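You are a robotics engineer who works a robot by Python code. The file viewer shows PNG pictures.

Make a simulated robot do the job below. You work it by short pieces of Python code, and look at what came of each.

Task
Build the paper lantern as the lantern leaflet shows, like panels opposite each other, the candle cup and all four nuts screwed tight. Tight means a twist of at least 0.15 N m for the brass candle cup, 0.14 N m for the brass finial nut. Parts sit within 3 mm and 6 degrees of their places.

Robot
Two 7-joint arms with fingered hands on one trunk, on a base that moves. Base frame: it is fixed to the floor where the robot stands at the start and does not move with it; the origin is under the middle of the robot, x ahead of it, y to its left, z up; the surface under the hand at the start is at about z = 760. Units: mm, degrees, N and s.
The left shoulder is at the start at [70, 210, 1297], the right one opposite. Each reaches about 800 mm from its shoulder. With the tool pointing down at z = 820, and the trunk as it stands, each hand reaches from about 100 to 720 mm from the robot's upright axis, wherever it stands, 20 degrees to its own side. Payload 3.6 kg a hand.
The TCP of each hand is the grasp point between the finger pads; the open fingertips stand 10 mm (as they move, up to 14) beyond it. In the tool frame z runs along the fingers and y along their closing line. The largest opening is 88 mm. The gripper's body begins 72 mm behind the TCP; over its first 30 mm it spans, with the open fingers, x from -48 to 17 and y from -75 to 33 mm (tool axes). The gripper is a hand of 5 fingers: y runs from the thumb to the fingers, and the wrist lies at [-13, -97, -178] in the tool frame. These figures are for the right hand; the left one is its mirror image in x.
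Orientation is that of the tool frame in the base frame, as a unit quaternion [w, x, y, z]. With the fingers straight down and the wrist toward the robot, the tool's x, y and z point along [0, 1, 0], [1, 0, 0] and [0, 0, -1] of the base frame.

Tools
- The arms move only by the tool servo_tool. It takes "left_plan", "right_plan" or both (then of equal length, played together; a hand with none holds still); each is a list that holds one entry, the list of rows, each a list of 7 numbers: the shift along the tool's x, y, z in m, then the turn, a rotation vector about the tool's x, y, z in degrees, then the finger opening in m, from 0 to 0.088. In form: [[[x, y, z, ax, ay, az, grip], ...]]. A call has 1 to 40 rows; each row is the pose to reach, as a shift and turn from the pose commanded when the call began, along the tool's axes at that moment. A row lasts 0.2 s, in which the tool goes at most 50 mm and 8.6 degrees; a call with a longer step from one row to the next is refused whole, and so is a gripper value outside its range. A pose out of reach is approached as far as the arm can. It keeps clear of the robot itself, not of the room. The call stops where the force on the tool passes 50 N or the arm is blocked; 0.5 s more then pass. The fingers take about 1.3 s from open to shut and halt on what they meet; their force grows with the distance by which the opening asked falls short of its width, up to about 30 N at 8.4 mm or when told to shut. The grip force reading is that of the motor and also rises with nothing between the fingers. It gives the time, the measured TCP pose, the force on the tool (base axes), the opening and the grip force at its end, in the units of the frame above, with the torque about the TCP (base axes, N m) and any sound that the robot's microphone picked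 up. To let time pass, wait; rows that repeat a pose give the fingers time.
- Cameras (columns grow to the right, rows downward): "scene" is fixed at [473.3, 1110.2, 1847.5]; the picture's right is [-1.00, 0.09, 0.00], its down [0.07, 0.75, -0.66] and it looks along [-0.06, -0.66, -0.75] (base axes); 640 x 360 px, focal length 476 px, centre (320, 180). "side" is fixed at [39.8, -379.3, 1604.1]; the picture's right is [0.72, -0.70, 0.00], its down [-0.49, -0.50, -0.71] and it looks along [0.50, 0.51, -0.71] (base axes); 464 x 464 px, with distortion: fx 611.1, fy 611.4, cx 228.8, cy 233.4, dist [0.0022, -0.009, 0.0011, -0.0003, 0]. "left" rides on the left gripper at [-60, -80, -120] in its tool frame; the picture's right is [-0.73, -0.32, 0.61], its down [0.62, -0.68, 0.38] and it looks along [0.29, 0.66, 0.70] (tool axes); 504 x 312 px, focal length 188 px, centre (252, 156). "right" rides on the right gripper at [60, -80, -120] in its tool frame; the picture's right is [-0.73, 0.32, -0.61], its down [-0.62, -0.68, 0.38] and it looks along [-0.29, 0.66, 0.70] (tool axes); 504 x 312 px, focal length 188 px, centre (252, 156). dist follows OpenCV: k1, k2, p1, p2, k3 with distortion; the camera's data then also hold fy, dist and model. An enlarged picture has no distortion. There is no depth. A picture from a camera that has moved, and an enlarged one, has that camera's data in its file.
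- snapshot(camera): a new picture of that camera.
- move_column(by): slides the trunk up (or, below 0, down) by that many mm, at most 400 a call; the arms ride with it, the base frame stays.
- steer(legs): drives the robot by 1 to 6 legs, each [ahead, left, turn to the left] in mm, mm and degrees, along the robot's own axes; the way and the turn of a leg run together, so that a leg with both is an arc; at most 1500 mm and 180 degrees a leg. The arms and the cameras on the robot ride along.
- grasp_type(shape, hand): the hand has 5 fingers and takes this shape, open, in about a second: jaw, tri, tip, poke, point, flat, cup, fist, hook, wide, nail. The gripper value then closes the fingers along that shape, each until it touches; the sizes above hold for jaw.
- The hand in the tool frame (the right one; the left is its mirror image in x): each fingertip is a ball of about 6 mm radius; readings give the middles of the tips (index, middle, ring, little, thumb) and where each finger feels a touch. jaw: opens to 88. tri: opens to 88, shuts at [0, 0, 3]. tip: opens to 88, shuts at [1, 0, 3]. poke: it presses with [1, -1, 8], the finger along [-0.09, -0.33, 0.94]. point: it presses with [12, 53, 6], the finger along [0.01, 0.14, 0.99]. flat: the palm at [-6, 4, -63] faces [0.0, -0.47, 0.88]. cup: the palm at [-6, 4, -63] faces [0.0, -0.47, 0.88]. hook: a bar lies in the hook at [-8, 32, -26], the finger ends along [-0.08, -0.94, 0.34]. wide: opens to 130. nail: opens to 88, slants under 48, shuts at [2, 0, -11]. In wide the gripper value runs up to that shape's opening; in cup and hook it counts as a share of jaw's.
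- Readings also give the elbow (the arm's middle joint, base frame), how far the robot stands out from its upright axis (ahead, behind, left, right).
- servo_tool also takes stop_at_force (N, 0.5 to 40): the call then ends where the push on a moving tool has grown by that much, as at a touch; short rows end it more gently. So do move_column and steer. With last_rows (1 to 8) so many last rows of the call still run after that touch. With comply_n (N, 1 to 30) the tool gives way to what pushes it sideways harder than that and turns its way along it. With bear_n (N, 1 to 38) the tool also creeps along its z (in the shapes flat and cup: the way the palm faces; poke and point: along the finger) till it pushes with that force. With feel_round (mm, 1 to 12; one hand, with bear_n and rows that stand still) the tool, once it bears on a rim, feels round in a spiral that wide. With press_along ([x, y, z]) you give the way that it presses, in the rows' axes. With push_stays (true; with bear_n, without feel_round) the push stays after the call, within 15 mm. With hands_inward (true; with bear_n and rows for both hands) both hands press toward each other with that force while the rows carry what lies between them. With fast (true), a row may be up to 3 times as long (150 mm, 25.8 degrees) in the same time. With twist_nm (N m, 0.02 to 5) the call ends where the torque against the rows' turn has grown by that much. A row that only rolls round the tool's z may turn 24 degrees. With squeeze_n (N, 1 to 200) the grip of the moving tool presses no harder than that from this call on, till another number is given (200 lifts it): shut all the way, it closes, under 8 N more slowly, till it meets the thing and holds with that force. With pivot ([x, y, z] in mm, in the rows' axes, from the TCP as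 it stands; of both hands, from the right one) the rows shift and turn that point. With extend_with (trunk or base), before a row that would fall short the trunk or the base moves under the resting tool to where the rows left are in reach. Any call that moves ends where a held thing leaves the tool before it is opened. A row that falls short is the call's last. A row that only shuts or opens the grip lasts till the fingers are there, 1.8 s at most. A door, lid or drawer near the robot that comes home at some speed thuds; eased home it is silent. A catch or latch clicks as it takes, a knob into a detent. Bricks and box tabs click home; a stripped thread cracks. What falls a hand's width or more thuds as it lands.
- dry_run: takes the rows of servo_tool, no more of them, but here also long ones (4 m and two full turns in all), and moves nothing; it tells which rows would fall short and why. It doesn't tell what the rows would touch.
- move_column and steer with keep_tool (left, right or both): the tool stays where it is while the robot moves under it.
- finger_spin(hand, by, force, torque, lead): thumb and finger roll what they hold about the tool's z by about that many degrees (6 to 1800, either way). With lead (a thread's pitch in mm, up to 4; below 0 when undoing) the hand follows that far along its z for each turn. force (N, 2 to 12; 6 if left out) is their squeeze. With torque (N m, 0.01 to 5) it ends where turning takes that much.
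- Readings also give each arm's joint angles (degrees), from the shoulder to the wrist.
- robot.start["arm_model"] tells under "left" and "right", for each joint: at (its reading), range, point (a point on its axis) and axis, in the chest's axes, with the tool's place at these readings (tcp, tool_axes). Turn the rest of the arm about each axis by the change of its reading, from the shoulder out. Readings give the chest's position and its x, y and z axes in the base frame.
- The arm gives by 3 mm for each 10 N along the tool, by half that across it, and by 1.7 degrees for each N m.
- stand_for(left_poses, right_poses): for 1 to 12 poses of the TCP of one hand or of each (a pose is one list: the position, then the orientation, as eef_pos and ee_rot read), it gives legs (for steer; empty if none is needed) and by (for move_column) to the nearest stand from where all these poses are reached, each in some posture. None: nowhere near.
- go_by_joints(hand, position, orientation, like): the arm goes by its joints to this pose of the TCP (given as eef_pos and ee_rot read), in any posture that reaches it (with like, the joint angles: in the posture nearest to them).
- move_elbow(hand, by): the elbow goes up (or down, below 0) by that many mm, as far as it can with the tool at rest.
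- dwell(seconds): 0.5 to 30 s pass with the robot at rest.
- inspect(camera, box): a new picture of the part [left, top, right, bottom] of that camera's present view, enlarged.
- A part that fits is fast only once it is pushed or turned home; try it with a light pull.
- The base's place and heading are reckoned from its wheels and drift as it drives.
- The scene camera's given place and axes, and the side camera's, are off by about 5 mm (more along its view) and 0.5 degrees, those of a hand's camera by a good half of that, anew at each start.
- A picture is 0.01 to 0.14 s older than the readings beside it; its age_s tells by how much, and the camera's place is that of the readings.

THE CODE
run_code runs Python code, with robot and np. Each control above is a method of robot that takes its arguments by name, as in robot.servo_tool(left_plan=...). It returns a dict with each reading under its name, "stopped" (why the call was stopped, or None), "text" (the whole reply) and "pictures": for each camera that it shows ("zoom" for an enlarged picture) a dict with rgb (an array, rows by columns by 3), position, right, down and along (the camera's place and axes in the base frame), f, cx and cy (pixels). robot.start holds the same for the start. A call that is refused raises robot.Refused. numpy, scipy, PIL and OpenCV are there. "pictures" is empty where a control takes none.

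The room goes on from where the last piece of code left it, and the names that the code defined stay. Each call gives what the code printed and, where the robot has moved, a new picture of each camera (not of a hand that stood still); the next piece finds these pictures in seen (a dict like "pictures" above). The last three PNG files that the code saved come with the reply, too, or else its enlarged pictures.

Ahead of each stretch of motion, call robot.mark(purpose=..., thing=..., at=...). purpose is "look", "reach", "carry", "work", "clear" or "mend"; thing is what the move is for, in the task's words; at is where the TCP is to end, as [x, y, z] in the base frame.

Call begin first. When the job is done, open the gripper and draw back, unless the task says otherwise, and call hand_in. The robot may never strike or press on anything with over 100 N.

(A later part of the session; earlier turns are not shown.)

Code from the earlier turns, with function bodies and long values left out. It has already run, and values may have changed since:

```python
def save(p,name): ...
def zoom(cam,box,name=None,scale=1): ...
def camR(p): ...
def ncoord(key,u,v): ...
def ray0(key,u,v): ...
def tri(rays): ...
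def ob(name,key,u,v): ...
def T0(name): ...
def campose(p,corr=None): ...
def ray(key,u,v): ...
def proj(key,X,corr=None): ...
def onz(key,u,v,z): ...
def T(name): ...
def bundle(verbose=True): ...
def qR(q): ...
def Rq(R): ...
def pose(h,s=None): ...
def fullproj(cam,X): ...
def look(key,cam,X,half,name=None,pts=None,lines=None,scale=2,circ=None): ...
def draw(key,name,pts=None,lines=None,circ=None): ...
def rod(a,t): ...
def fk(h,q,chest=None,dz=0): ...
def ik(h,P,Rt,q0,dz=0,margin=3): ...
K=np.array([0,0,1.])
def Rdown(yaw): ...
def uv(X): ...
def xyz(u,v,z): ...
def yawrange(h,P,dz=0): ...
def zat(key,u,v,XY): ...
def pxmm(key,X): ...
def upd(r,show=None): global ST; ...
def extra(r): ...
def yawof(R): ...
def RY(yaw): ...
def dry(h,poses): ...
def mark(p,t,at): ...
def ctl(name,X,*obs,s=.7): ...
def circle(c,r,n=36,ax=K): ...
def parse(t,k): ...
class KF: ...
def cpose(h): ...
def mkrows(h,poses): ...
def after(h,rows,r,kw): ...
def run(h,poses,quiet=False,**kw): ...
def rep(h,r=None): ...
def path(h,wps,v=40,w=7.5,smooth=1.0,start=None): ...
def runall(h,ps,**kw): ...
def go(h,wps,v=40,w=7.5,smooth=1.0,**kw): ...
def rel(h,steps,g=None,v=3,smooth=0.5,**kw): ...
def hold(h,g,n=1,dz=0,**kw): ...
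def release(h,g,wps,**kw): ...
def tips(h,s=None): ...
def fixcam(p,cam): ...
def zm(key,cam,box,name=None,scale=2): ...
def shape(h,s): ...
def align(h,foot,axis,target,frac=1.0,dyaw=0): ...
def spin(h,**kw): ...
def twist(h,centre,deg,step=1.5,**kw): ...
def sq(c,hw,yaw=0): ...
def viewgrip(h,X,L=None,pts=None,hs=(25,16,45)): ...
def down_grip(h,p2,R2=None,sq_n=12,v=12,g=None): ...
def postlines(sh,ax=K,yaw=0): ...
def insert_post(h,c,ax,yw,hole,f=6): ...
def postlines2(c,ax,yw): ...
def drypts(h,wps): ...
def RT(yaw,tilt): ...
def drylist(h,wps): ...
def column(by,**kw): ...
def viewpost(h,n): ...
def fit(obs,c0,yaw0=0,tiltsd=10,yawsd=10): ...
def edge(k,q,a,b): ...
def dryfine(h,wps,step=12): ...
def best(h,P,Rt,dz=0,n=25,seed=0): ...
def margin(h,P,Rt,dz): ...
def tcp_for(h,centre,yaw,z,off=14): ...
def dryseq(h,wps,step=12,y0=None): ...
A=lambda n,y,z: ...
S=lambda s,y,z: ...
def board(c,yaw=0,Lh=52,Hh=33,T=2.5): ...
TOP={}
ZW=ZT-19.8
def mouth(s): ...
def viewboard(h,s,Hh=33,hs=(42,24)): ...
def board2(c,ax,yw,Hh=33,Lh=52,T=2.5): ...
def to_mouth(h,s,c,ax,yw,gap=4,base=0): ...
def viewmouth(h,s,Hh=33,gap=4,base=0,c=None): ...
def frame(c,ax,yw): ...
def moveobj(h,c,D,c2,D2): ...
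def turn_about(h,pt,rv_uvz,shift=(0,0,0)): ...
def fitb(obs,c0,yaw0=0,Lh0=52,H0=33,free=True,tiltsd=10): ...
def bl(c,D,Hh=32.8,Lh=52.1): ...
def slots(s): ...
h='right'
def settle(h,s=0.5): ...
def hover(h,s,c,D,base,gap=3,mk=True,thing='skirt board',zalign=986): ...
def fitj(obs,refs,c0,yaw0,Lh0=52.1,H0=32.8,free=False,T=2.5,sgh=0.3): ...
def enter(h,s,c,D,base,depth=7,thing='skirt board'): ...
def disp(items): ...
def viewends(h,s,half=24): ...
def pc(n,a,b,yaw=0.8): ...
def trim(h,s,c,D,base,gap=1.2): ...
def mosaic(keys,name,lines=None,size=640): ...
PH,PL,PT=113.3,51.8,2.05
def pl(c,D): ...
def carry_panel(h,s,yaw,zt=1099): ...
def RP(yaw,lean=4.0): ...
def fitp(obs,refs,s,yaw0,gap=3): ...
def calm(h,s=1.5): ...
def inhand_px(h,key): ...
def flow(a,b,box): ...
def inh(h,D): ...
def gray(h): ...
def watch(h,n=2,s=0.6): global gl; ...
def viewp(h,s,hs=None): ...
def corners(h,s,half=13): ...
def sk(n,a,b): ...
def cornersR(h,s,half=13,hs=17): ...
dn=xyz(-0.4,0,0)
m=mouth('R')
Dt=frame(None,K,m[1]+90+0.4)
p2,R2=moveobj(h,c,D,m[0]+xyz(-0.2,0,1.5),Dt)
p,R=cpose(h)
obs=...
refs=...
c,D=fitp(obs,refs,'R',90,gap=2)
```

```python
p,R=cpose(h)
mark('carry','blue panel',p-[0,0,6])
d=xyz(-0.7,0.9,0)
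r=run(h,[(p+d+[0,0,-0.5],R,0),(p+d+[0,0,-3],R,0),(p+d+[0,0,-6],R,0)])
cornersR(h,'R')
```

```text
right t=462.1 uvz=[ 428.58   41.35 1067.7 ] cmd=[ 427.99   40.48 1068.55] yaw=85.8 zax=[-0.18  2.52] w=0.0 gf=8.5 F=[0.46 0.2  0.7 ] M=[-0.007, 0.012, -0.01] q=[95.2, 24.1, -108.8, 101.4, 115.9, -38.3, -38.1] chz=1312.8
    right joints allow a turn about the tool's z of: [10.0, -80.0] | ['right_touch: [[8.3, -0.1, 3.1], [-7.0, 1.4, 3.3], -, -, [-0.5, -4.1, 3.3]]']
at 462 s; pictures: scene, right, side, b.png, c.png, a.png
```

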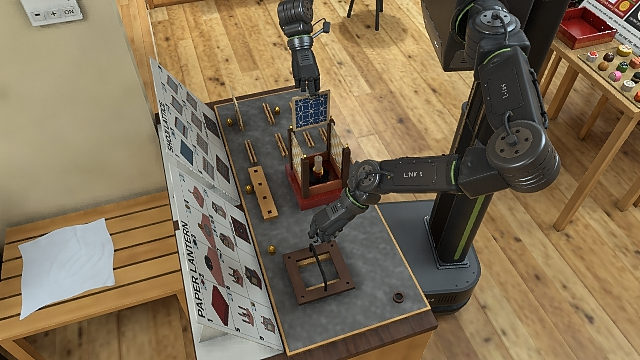

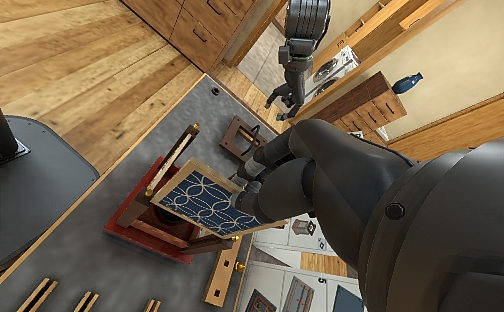

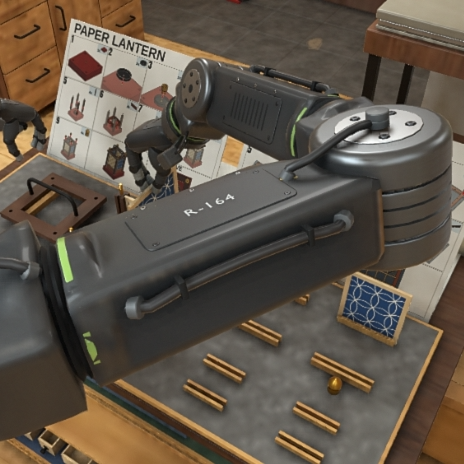

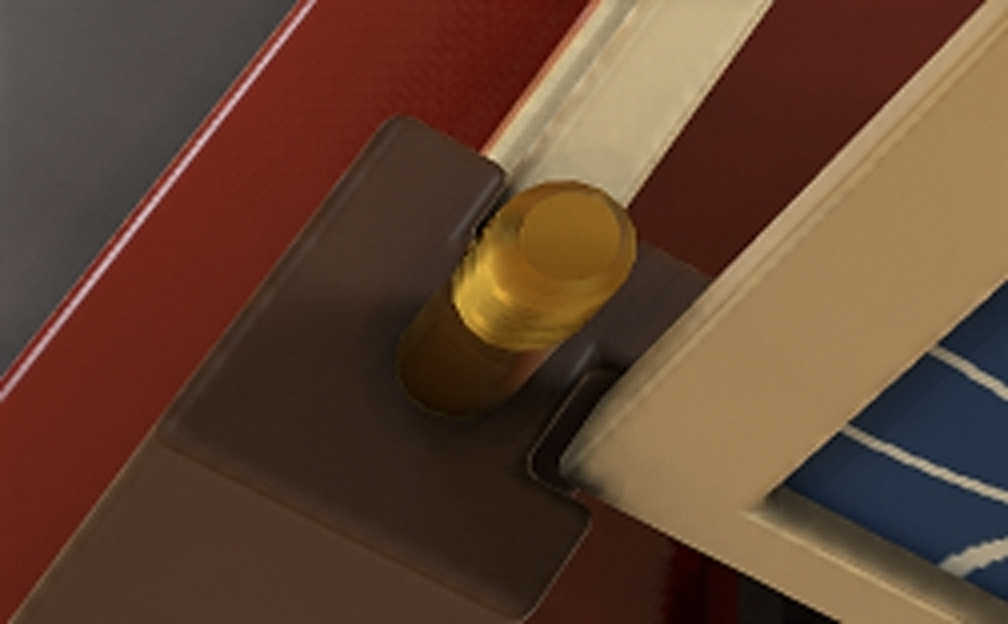

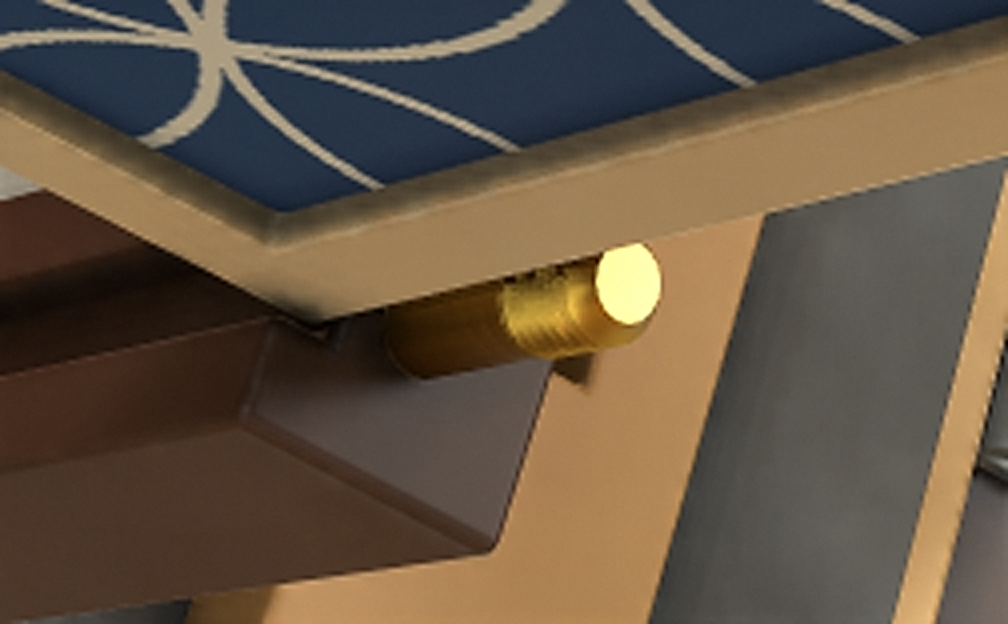

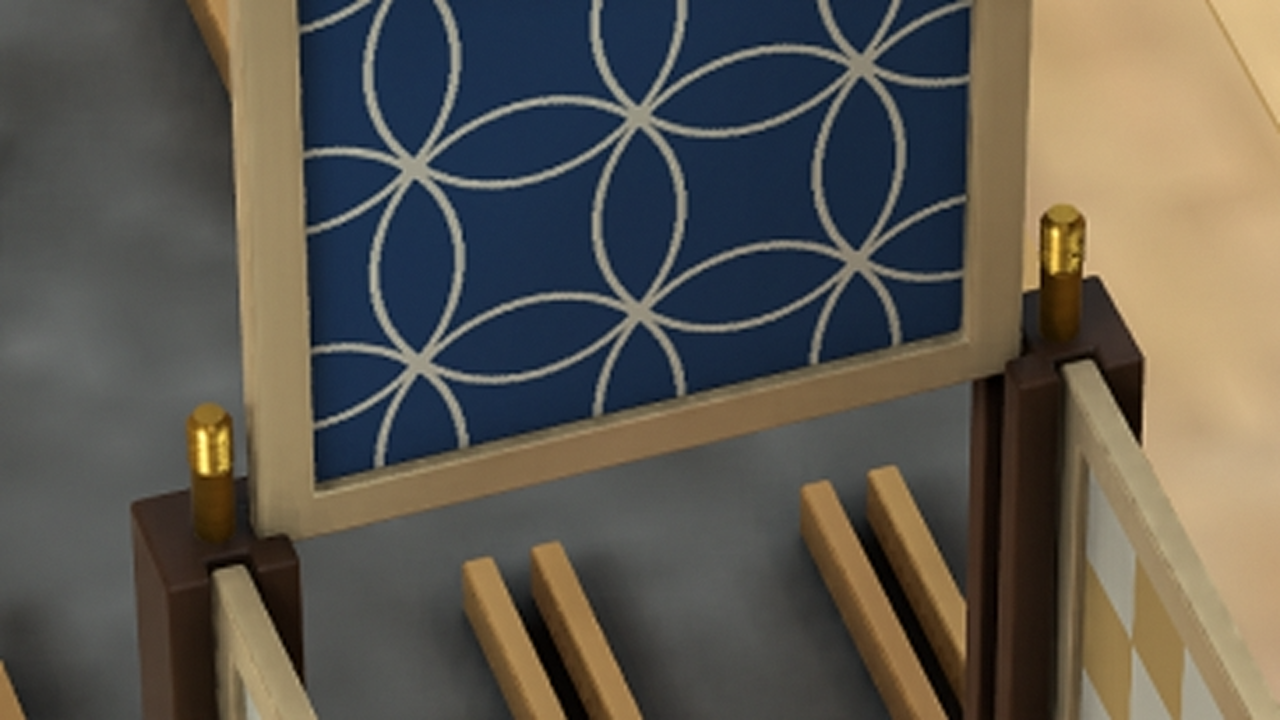

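```python
p,R=cpose(h); q=p+xyz(-0.3,-0.5,0)
mark('carry','blue panel',np.r_[q[:2],955.5])
r=go(h,[(np.r_[q[:2],1045],None,0,4),(np.r_[q[:2],978],None,0,5)],smooth=0.5,stop_at_force=4)
def viewin(h,s):
    m=mouth(s)
    look('g2','scene',m[0]+[0,0,-20],34,'a.png',pts=list(TOP.values()))
    look('g3',h,m[0]+[0,0,-10],90,'b.png',pts=list(TOP.values()))
viewin(h,'R')
```

```text
right t=466.9 uvz=[427.72  39.51 978.7 ] cmd=[427.69  39.88 978.1 ] yaw=85.9 zax=[-0.18  2.5 ] w=0.8 gf=7.8 F=[-0.36  0.19 -0.3 ] M=[0.0, 0.0, 0.03] q=[83.8, 21.9, -111.3, 95.1, 109.7, -33.4, -42.8] chz=1312.9
    right joints allow a turn about the tool's z of: [10.0, -90.0] | ['right_touch: [[8.2, 0.5, 4.1], [-8.1, 2.2, 1.9], -, -, [0.1, -4.1, 2.0]]']
at 467 s; pictures: scene, right, side, a.png, b.png
```

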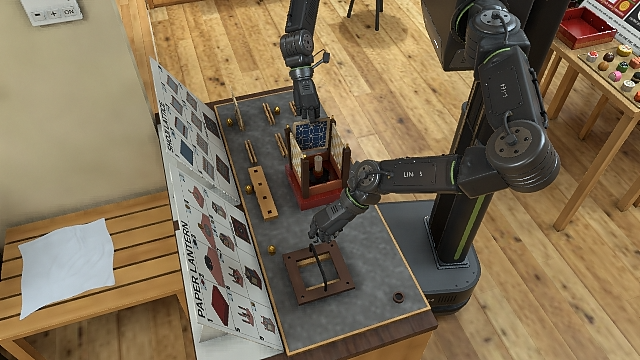

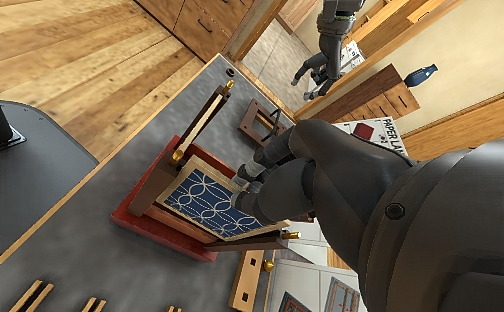

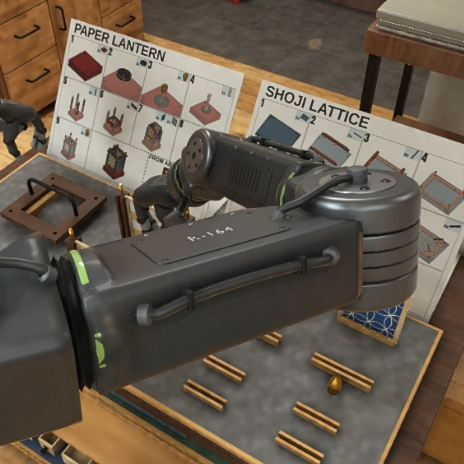

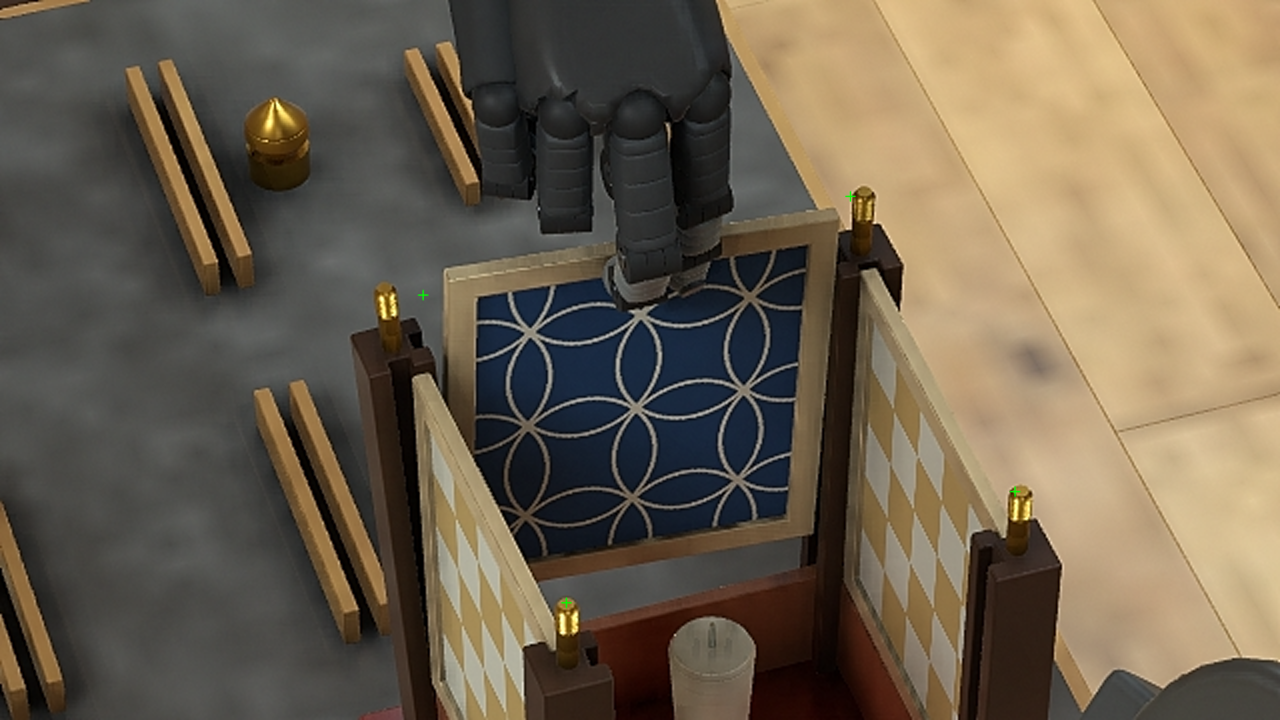

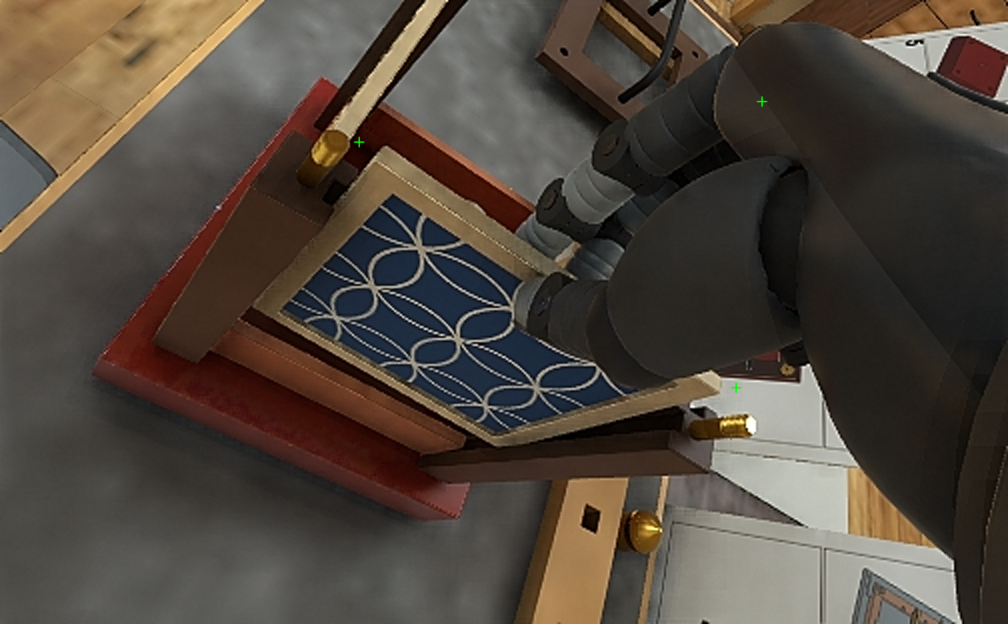

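```python
print('FR',disp([('g2',TOP['FR'],(386-423,289-295)),('g3',TOP['FR'],(750-736,425-387))]))
print('NR',disp([('g2',TOP['NR'],(863-851,192-197)),('g3',TOP['NR'],(331-359,144-142))]))
look('h1',h,xyz(378,39,875),22,'b.png'); look('h2',h,xyz(481,39,885),22,'c.png')
look('k3','scene',xyz(440,39,925),22,'a.png')
```

```text
FR (array([ 7.96, -6.63, -1.34]), array([0.36]))
NR (array([-4.29, -2.94, -1.9 ]), array([0.26]))
at 467 s; pictures: b.png, c.png, a.png
```

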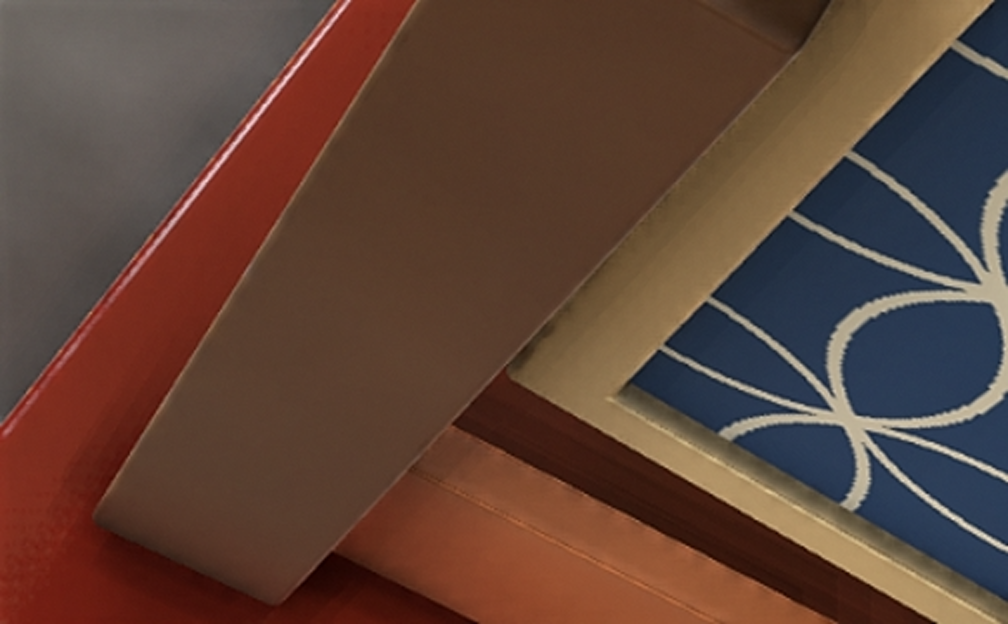

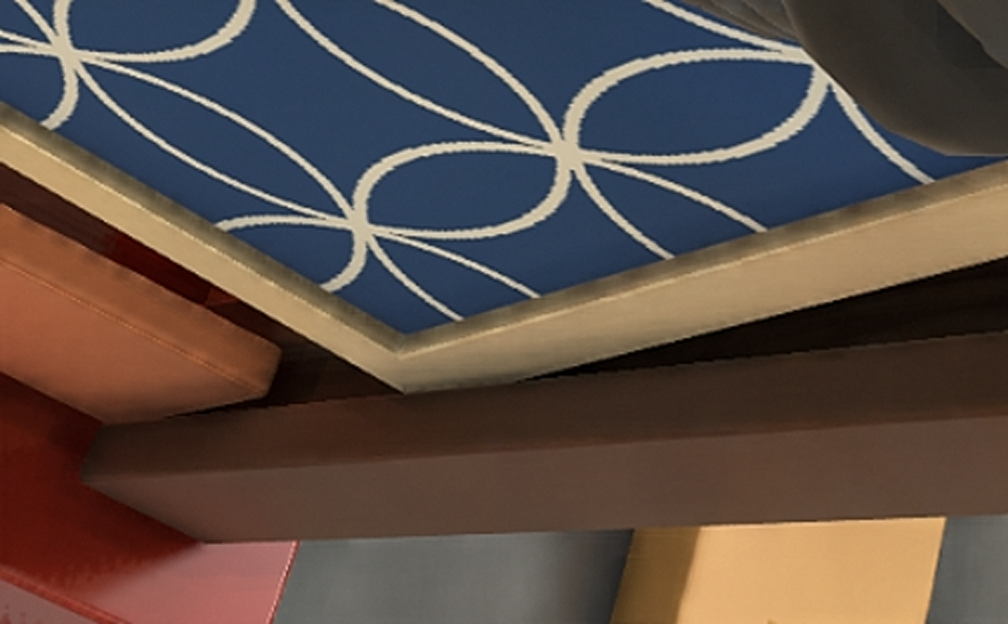

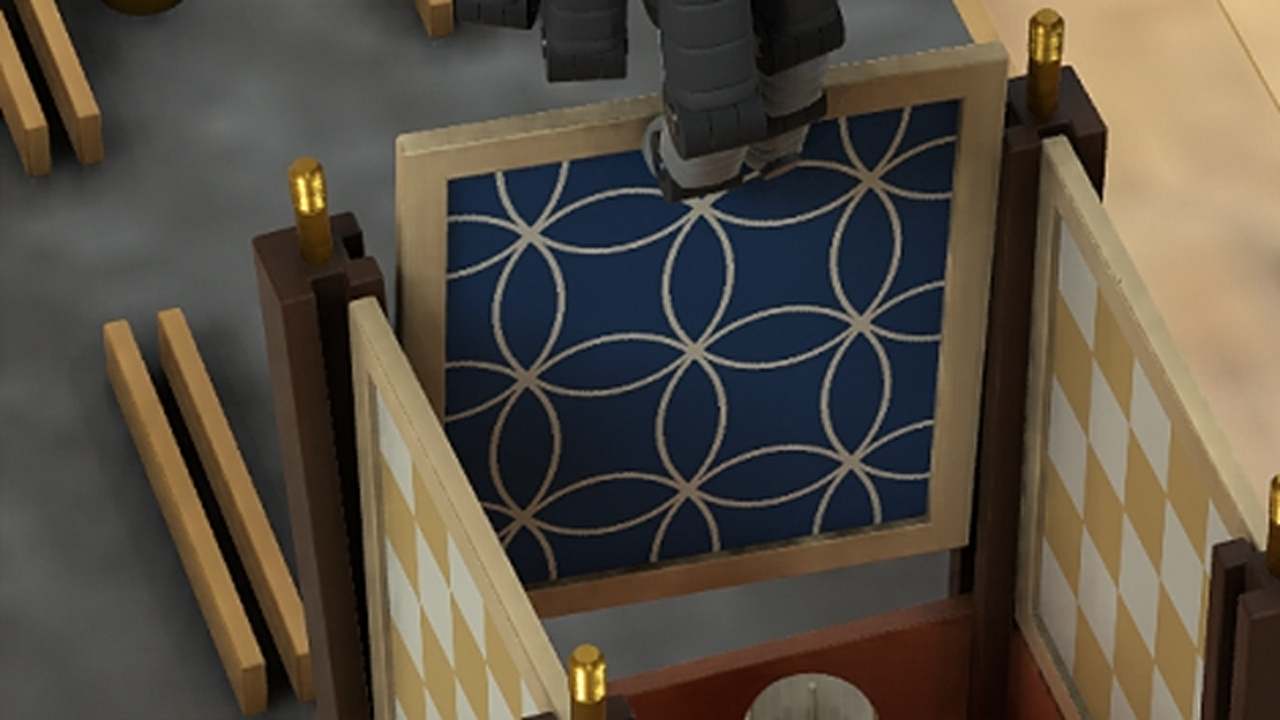

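```python
def pb(n,a,b): return pc(n,a,b)+[0,0,811.6-ZW]
obs=[('k3',(404,153),(1,-1,1)),('k3',(396,137),(-1,-1,1)),('k3',(1008,60),(1,1,1)),('k3',(999,42),(-1,1,1)),('k3',(968,545),(1,1,0)),('k3',(540,617),(1,1,0),(1,-1,0)),
('h1',(507,377),(-1,1,0)),('h1',(962,622),(-1,1,0),(-1,-1,0)),('h2',(0,165),(-1,1,0),(-1,-1,0)),('h2',(400,392),(-1,1,0),(-1,-1,0)),('h2',(1008,255),(-1,-1,0),(-1,-1,1)),('h2',(540,377),(-1,-1,0),(-1,-1,1)),
('g3',(372,160),(-1,1,1)),('g3',(386,146),(1,1,1)),('g3',(719,392),(-1,-1,1))]
refs=[('h1',(92,520),pb('NR',-8.6,-8.6)),('h1',(276,606),pb('NR',8.6,-8.6)),('h2',(79,479),pb('FR',-8.6,-8.6)),('h2',(201,544),pb('FR',8.6,-8.6))]
c,D=fitp(obs,refs,'R',90,gap=-95); inh(h,D); print('top',uv(c+D[:,2]*PH))
```

```text
fit [433.07  39.05 868.36] lean [-2.4   0.22] yaw 87.8 Lh,H [ 51.82 113.29] cam [ 2.27 -1.03 -0.47 -0.1   0.3   0.11] sd [0.18 0.21 0.32 0.16 0.11 0.14 0.05 0.05] res [0.1 0.4 0.4 0.1 0.6 0.3 0.3 1.  0.4 0.1 0.1 0.2 0.7 0.4 0.4 0.2 0.2 0.7 0.7]
 ends [381.33  41.05 866.18] [484.81  37.05 870.54]
want ends [481.09  39.55] [377.51  37.85]
in hand [ 2.57 -2.73 -1.97]
top [428.32  39.48 981.56]
at 467 s; pictures: none, as the robot has not moved
```

```python
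ax=xyz(-0.003,0.003,1); ax/=np.linalg.norm(ax)
D2=frame(None,ax,89.7); c2=xyz(432.0,37.3,869)
p2,R2=moveobj(h,c,D,c2,D2); p,R=cpose(h)
print(uv(p2)-uv(p),yawof(R2),np.degrees(uv(R2[:,2])[:2]))
pa,Ra=turn_about(h,c,(0,2.1,0),(-0.5,0,0.5))
mark('mend','blue panel',p2)
r=go(h,[(pa,Ra,0,1.5),(p2,R2,0,1.2)],w=0.8,smooth=0.5)
def deep(h):
    look('g3',h,xyz(429,39,940),75,'b.png',pts=list(TOP.values()))
    look('k3','scene',xyz(440,39,925),22,'a.png',pts=list(TOP.values()))
    look('h1',h,xyz(378,39,900),30,'c.png')
deep(h)
```

```text
[ 3.19 -1.87  0.77] 87.6719430191672 [-2.5   2.46]
right t=468.8 uvz=[430.48  39.44 979.3 ] cmd=[430.82  38.2  978.93] yaw=87.7 zax=[-2.5   2.45] w=0.9 gf=7.7 F=[ 0.1  -0.44  0.  ] M=[0.022, -0.036, -0.03] q=[82.0, 21.3, -108.6, 91.6, 113.6, -38.4, -47.7] chz=1312.9
    right joints allow a turn about the tool's z of: [10.0, -80.0] | ['right_touch: [[7.6, 0.7, 3.9], [-7.8, 1.9, 1.8], -, -, [-0.5, -4.7, 3.1]]']
at 469 s; pictures: scene, right, side, b.png, a.png, c.png
```

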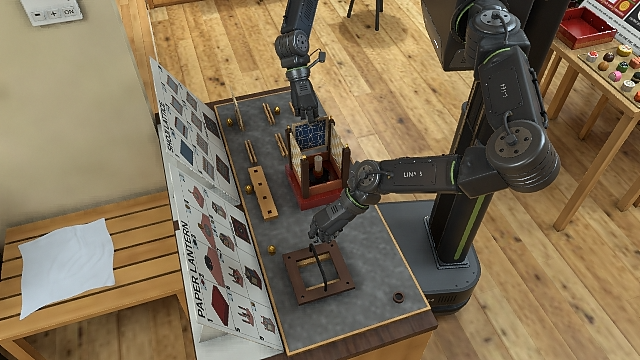

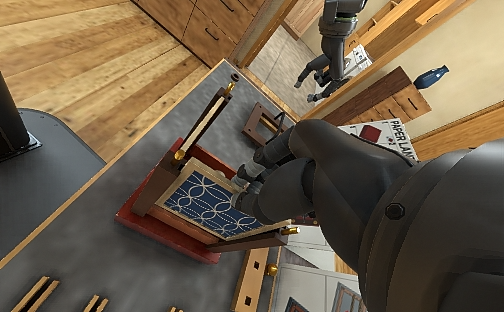

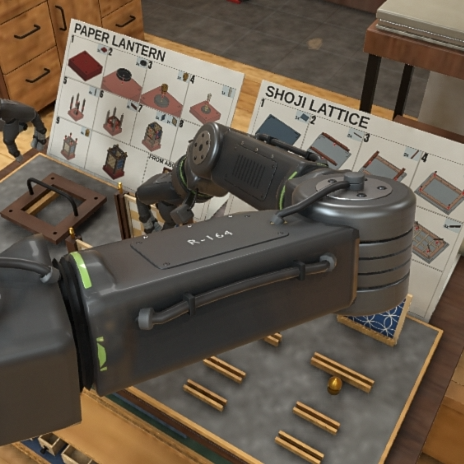

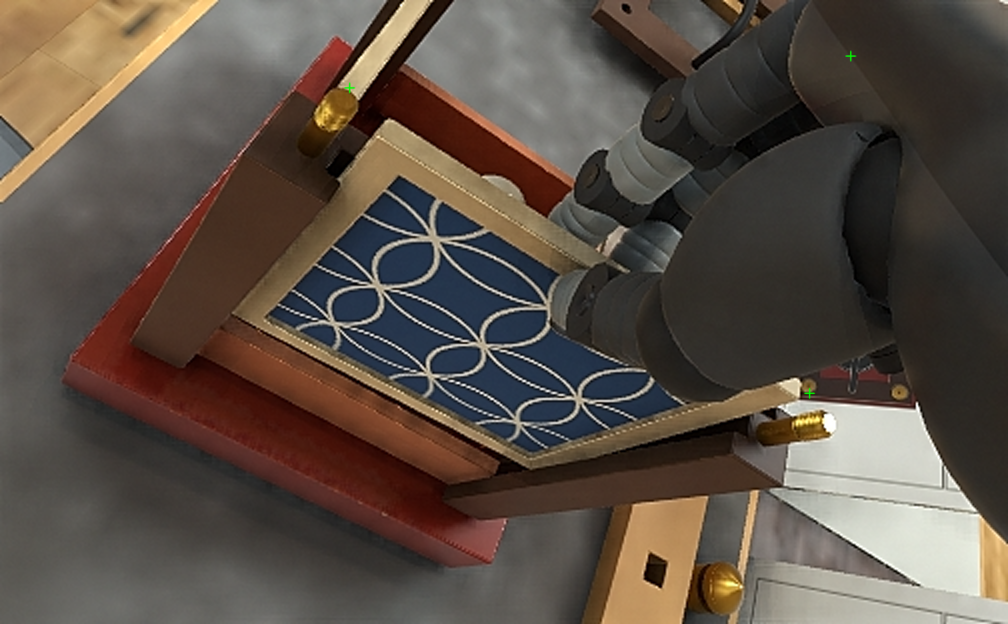

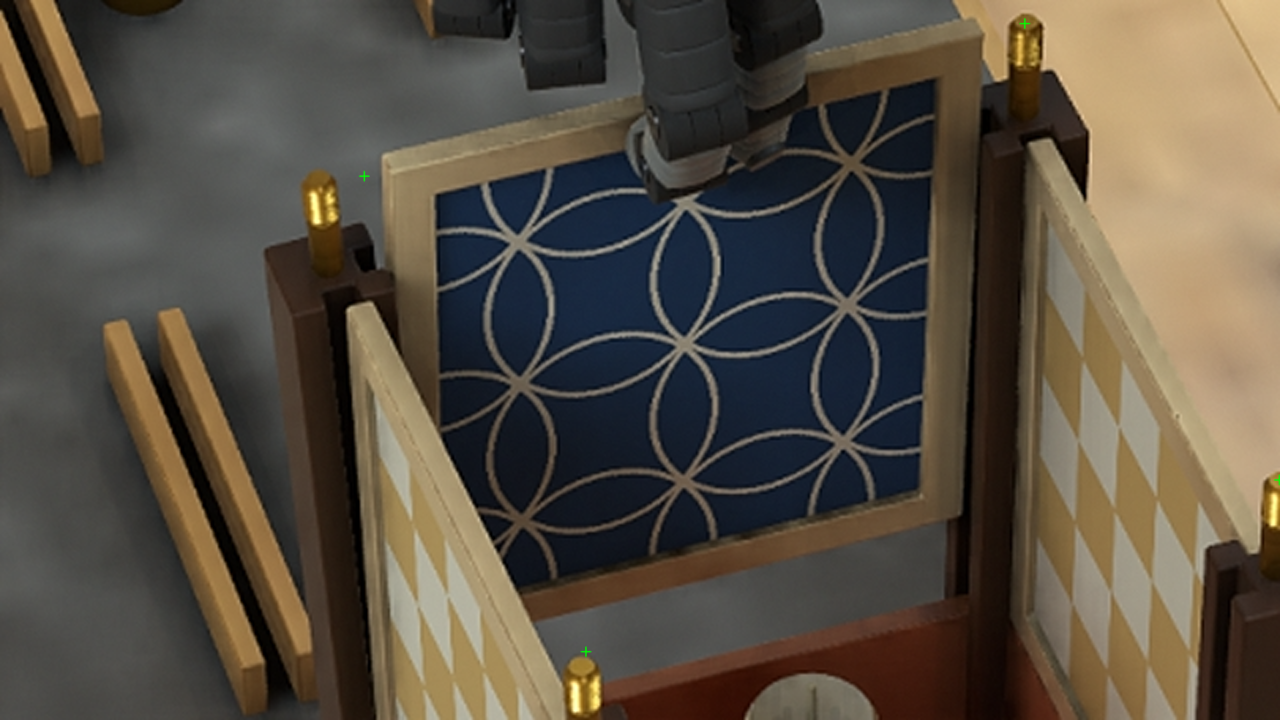

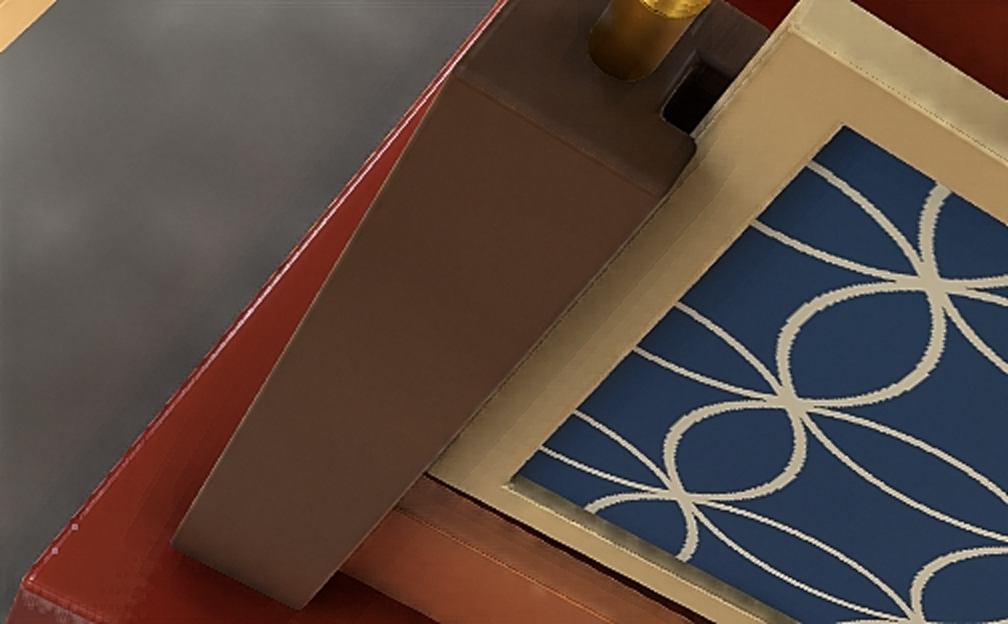

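```python
obs=[('k3',(392,170),(1,-1,1)),('k3',(383,153),(-1,-1,1)),('k3',(983,35),(1,1,1)),('k3',(974,17),(-1,1,1)),('k3',(962,516),(1,1,0)),('k3',(525,620),(1,1,0),(1,-1,0)),
('h1',(424,473),(-1,1,0)),('h1',(700,622),(-1,1,0),(-1,-1,0)),('h1',(788,24),(-1,1,1)),
('g3',(374,136),(-1,1,1)),('g3',(390,118),(1,1,1)),('g3',(801,401),(-1,-1,1)),('g3',(528,469),(-1,1,0),(-1,-1,0))]
refs=[('h1',(170,545),pb('NR',-8.6,-8.6)),('h1',(301,610),pb('NR',8.6,-8.6)),('h1',(455,75),pc('NR',-8.6,-8.6)),('h1',(664,199),pc('NR',8.6,-8.6)),('g3',(444,493),pb('FR',-8.6,-8.6)),('g3',(476,520),pb('FR',8.6,-8.6))]
c,D=fitp(obs,refs,'R',90,gap=-95); inh(h,D); print('top',uv(c+D[:,2]*PH))
```

```text
fit [432.33  36.24 868.78] lean [-0.59  0.98] yaw 91.2 Lh,H [ 51.83 113.32] cam [ 0.79 -3.85  0.53  0.66  0.04 -0.11] sd [0.18 0.17 0.17 0.11 0.1  0.14 0.05 0.05] res [0.2 0.2 0.1 0.4 0.7 0.2 0.4 0.6 0.2 0.6 0.4 0.6 0.1 0.1 0.3 0.1 0.  2.  1.8]
 ends [380.51  35.14 868.26] [484.14  37.34 869.3 ]
want ends [481.09  39.55] [377.51  37.85]
in hand [ 3.41 -3.12 -3.47]
top [431.15  38.18 982.05]
at 469 s; pictures: none, as the robot has not moved
```

```python
ax=xyz(-0.004,0.003,1); ax/=np.linalg.norm(ax)
D2=frame(None,ax,90.0); c2=xyz(432.3,37.7,869)
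pa,Ra=moveobj(h,c,D,c2,D2)
D3=frame(None,K,90.3); c3=xyz(429.3,38.0,869)
p2,R2=moveobj(h,c,D,c3,D3); p,R=cpose(h)
print(uv(pa)-uv(p),uv(p2)-uv(p),yawof(R2),np.degrees(uv(R2[:,2])[:2]))
mark('mend','blue panel',p2)
r=go(h,[(pa,Ra,0,1.2),(p2,R2,0,0.8)],w=0.6,smooth=0.4)
deep(h)
```

```text
[ 0.67 -0.09  0.25] [-1.89 -0.12  0.25] 86.7349773115435 [-3.03  3.48]
right t=470.5 uvz=[429.1   38.44 978.4 ] cmd=[428.98  38.11 979.08] yaw=86.7 zax=[-3.01  3.46] w=0.9 gf=7.6 F=[-0.48 -0.7  -0.2 ] M=[-0.024, -0.015, 0.01] q=[82.0, 21.7, -109.3, 91.8, 114.9, -37.1, -48.3] chz=1314.9
    right joints allow a turn about the tool's z of: [10.0, -80.0] | ['right_touch: [[7.3, 0.1, 4.3], [-8.4, 1.8, 1.2], -, -, [0.4, -4.0, 3.1]]']
at 470 s; pictures: scene, side, b.png, a.png, c.png
```

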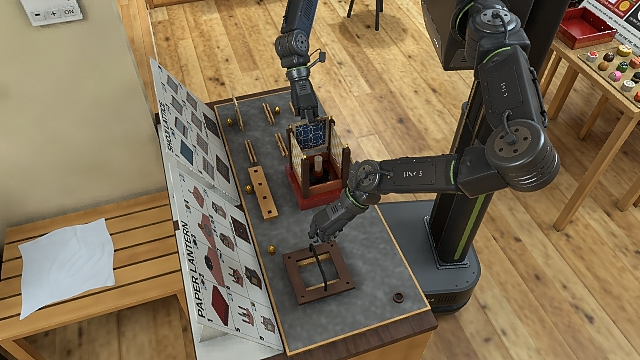

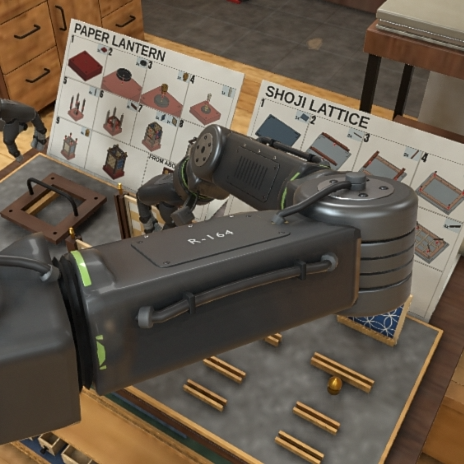

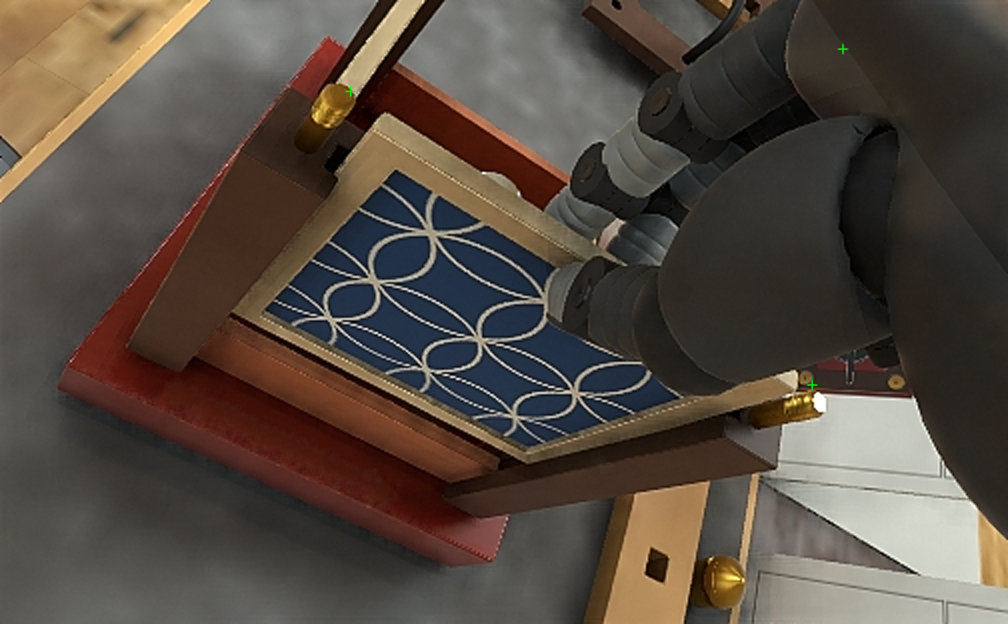

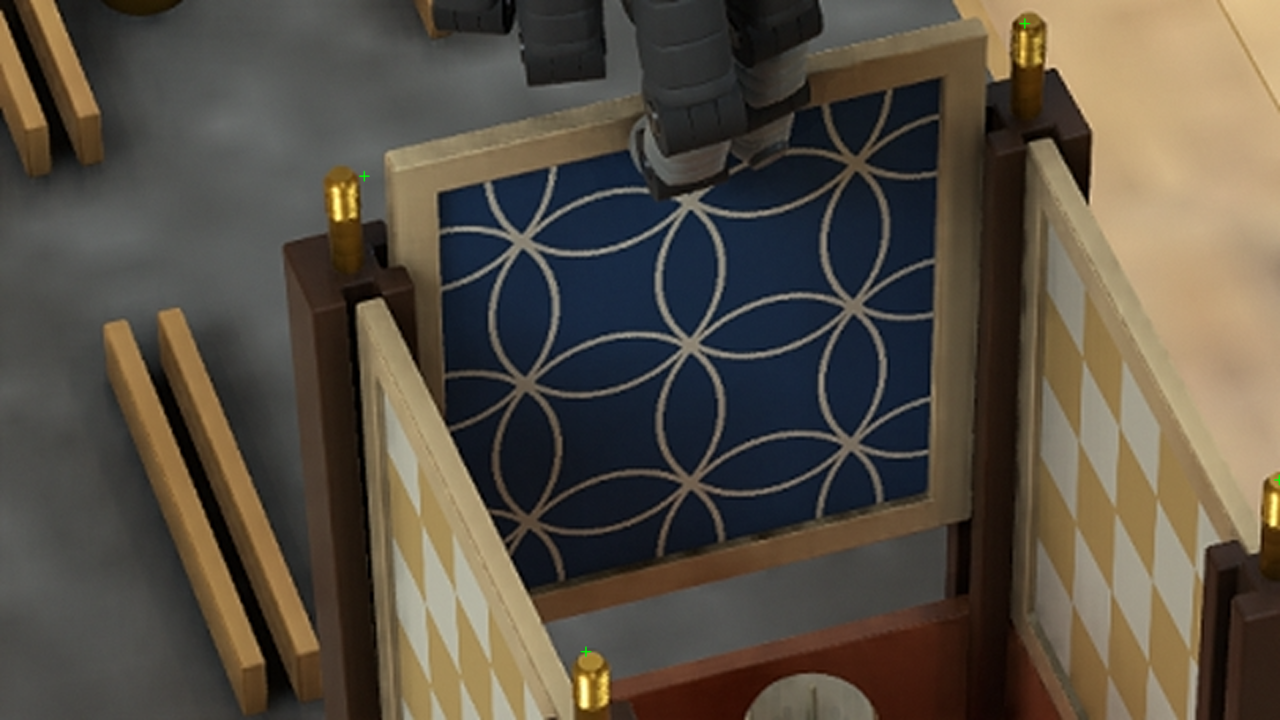

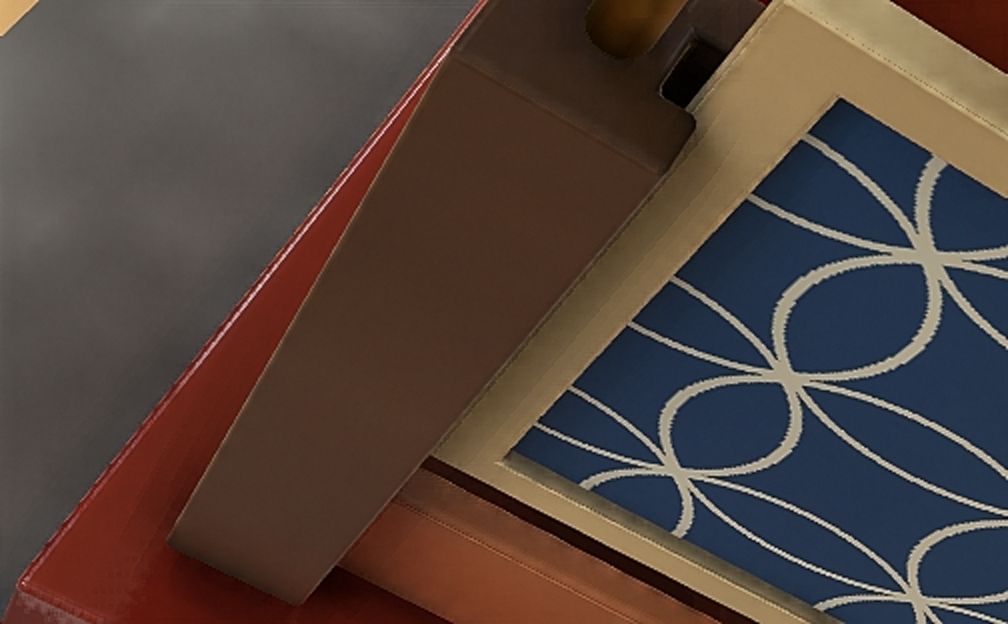

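```python
obs=[('k3',(395,169),(1,-1,1)),('k3',(386,152),(-1,-1,1)),('k3',(988,34),(1,1,1)),('k3',(978,16),(-1,1,1)),('k3',(971,520),(1,1,0)),('k3',(543,622),(1,1,0),(1,-1,0)),
('h1',(430,457),(-1,1,0),(-1,-1,0)),('h1',(735,622),(-1,1,0),(-1,-1,0)),('h1',(780,0),(-1,1,1)),
('g3',(371,129),(-1,1,1)),('g3',(387,111),(1,1,1)),('g3',(799,392),(-1,-1,1)),('g3',(527,463),(-1,1,0),(-1,-1,0))]
dn=xyz(-0.7,-0.3,0)
refs=[('h1',(165,542),pb('NR',-8.6,-8.6)),('h1',(298,606),pb('NR',8.6,-8.6)),('h1',(450,53),pc('NR',-8.6,-8.6)+dn),('h1',(663,177),pc('NR',8.6,-8.6)+dn),('g3',(443,494),pb('FR',-8.6,-8.6)),('g3',(474,519),pb('FR',8.6,-8.6))]
c,D=fitp(obs,refs,'R',90,gap=-95); inh(h,D); print('top',uv(c+D[:,2]*PH))
look('h1',h,xyz(378,38,960),12,'c.png'); look('k4','scene',xyz(378,38,925),13,'a.png'); look('k5','scene',xyz(483,42,960),7,'b.png')
```

```text
fit [431.01  37.11 868.4 ] lean [-0.34  0.36] yaw 91.1 Lh,H [ 51.86 113.33] cam [ 0.78 -2.18  0.52  0.35  0.04  0.31] sd [0.22 0.18 0.17 0.11 0.12 0.14 0.05 0.05] res [0.1 0.3 0.1 0.4 0.9 0.4 0.1 1.  0.4 0.5 0.7 0.9 0.2 0.2 0.5 0.1 0.1 1.8 2. ]
 ends [379.16  36.15 868.09] [482.86  38.07 868.7 ]
want ends [481.09  39.55] [377.51  37.85]
in hand [ 3.76 -3.42 -4.22]
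top [430.33  37.81 981.69]
at 470 s; pictures: c.png, a.png, b.png
```

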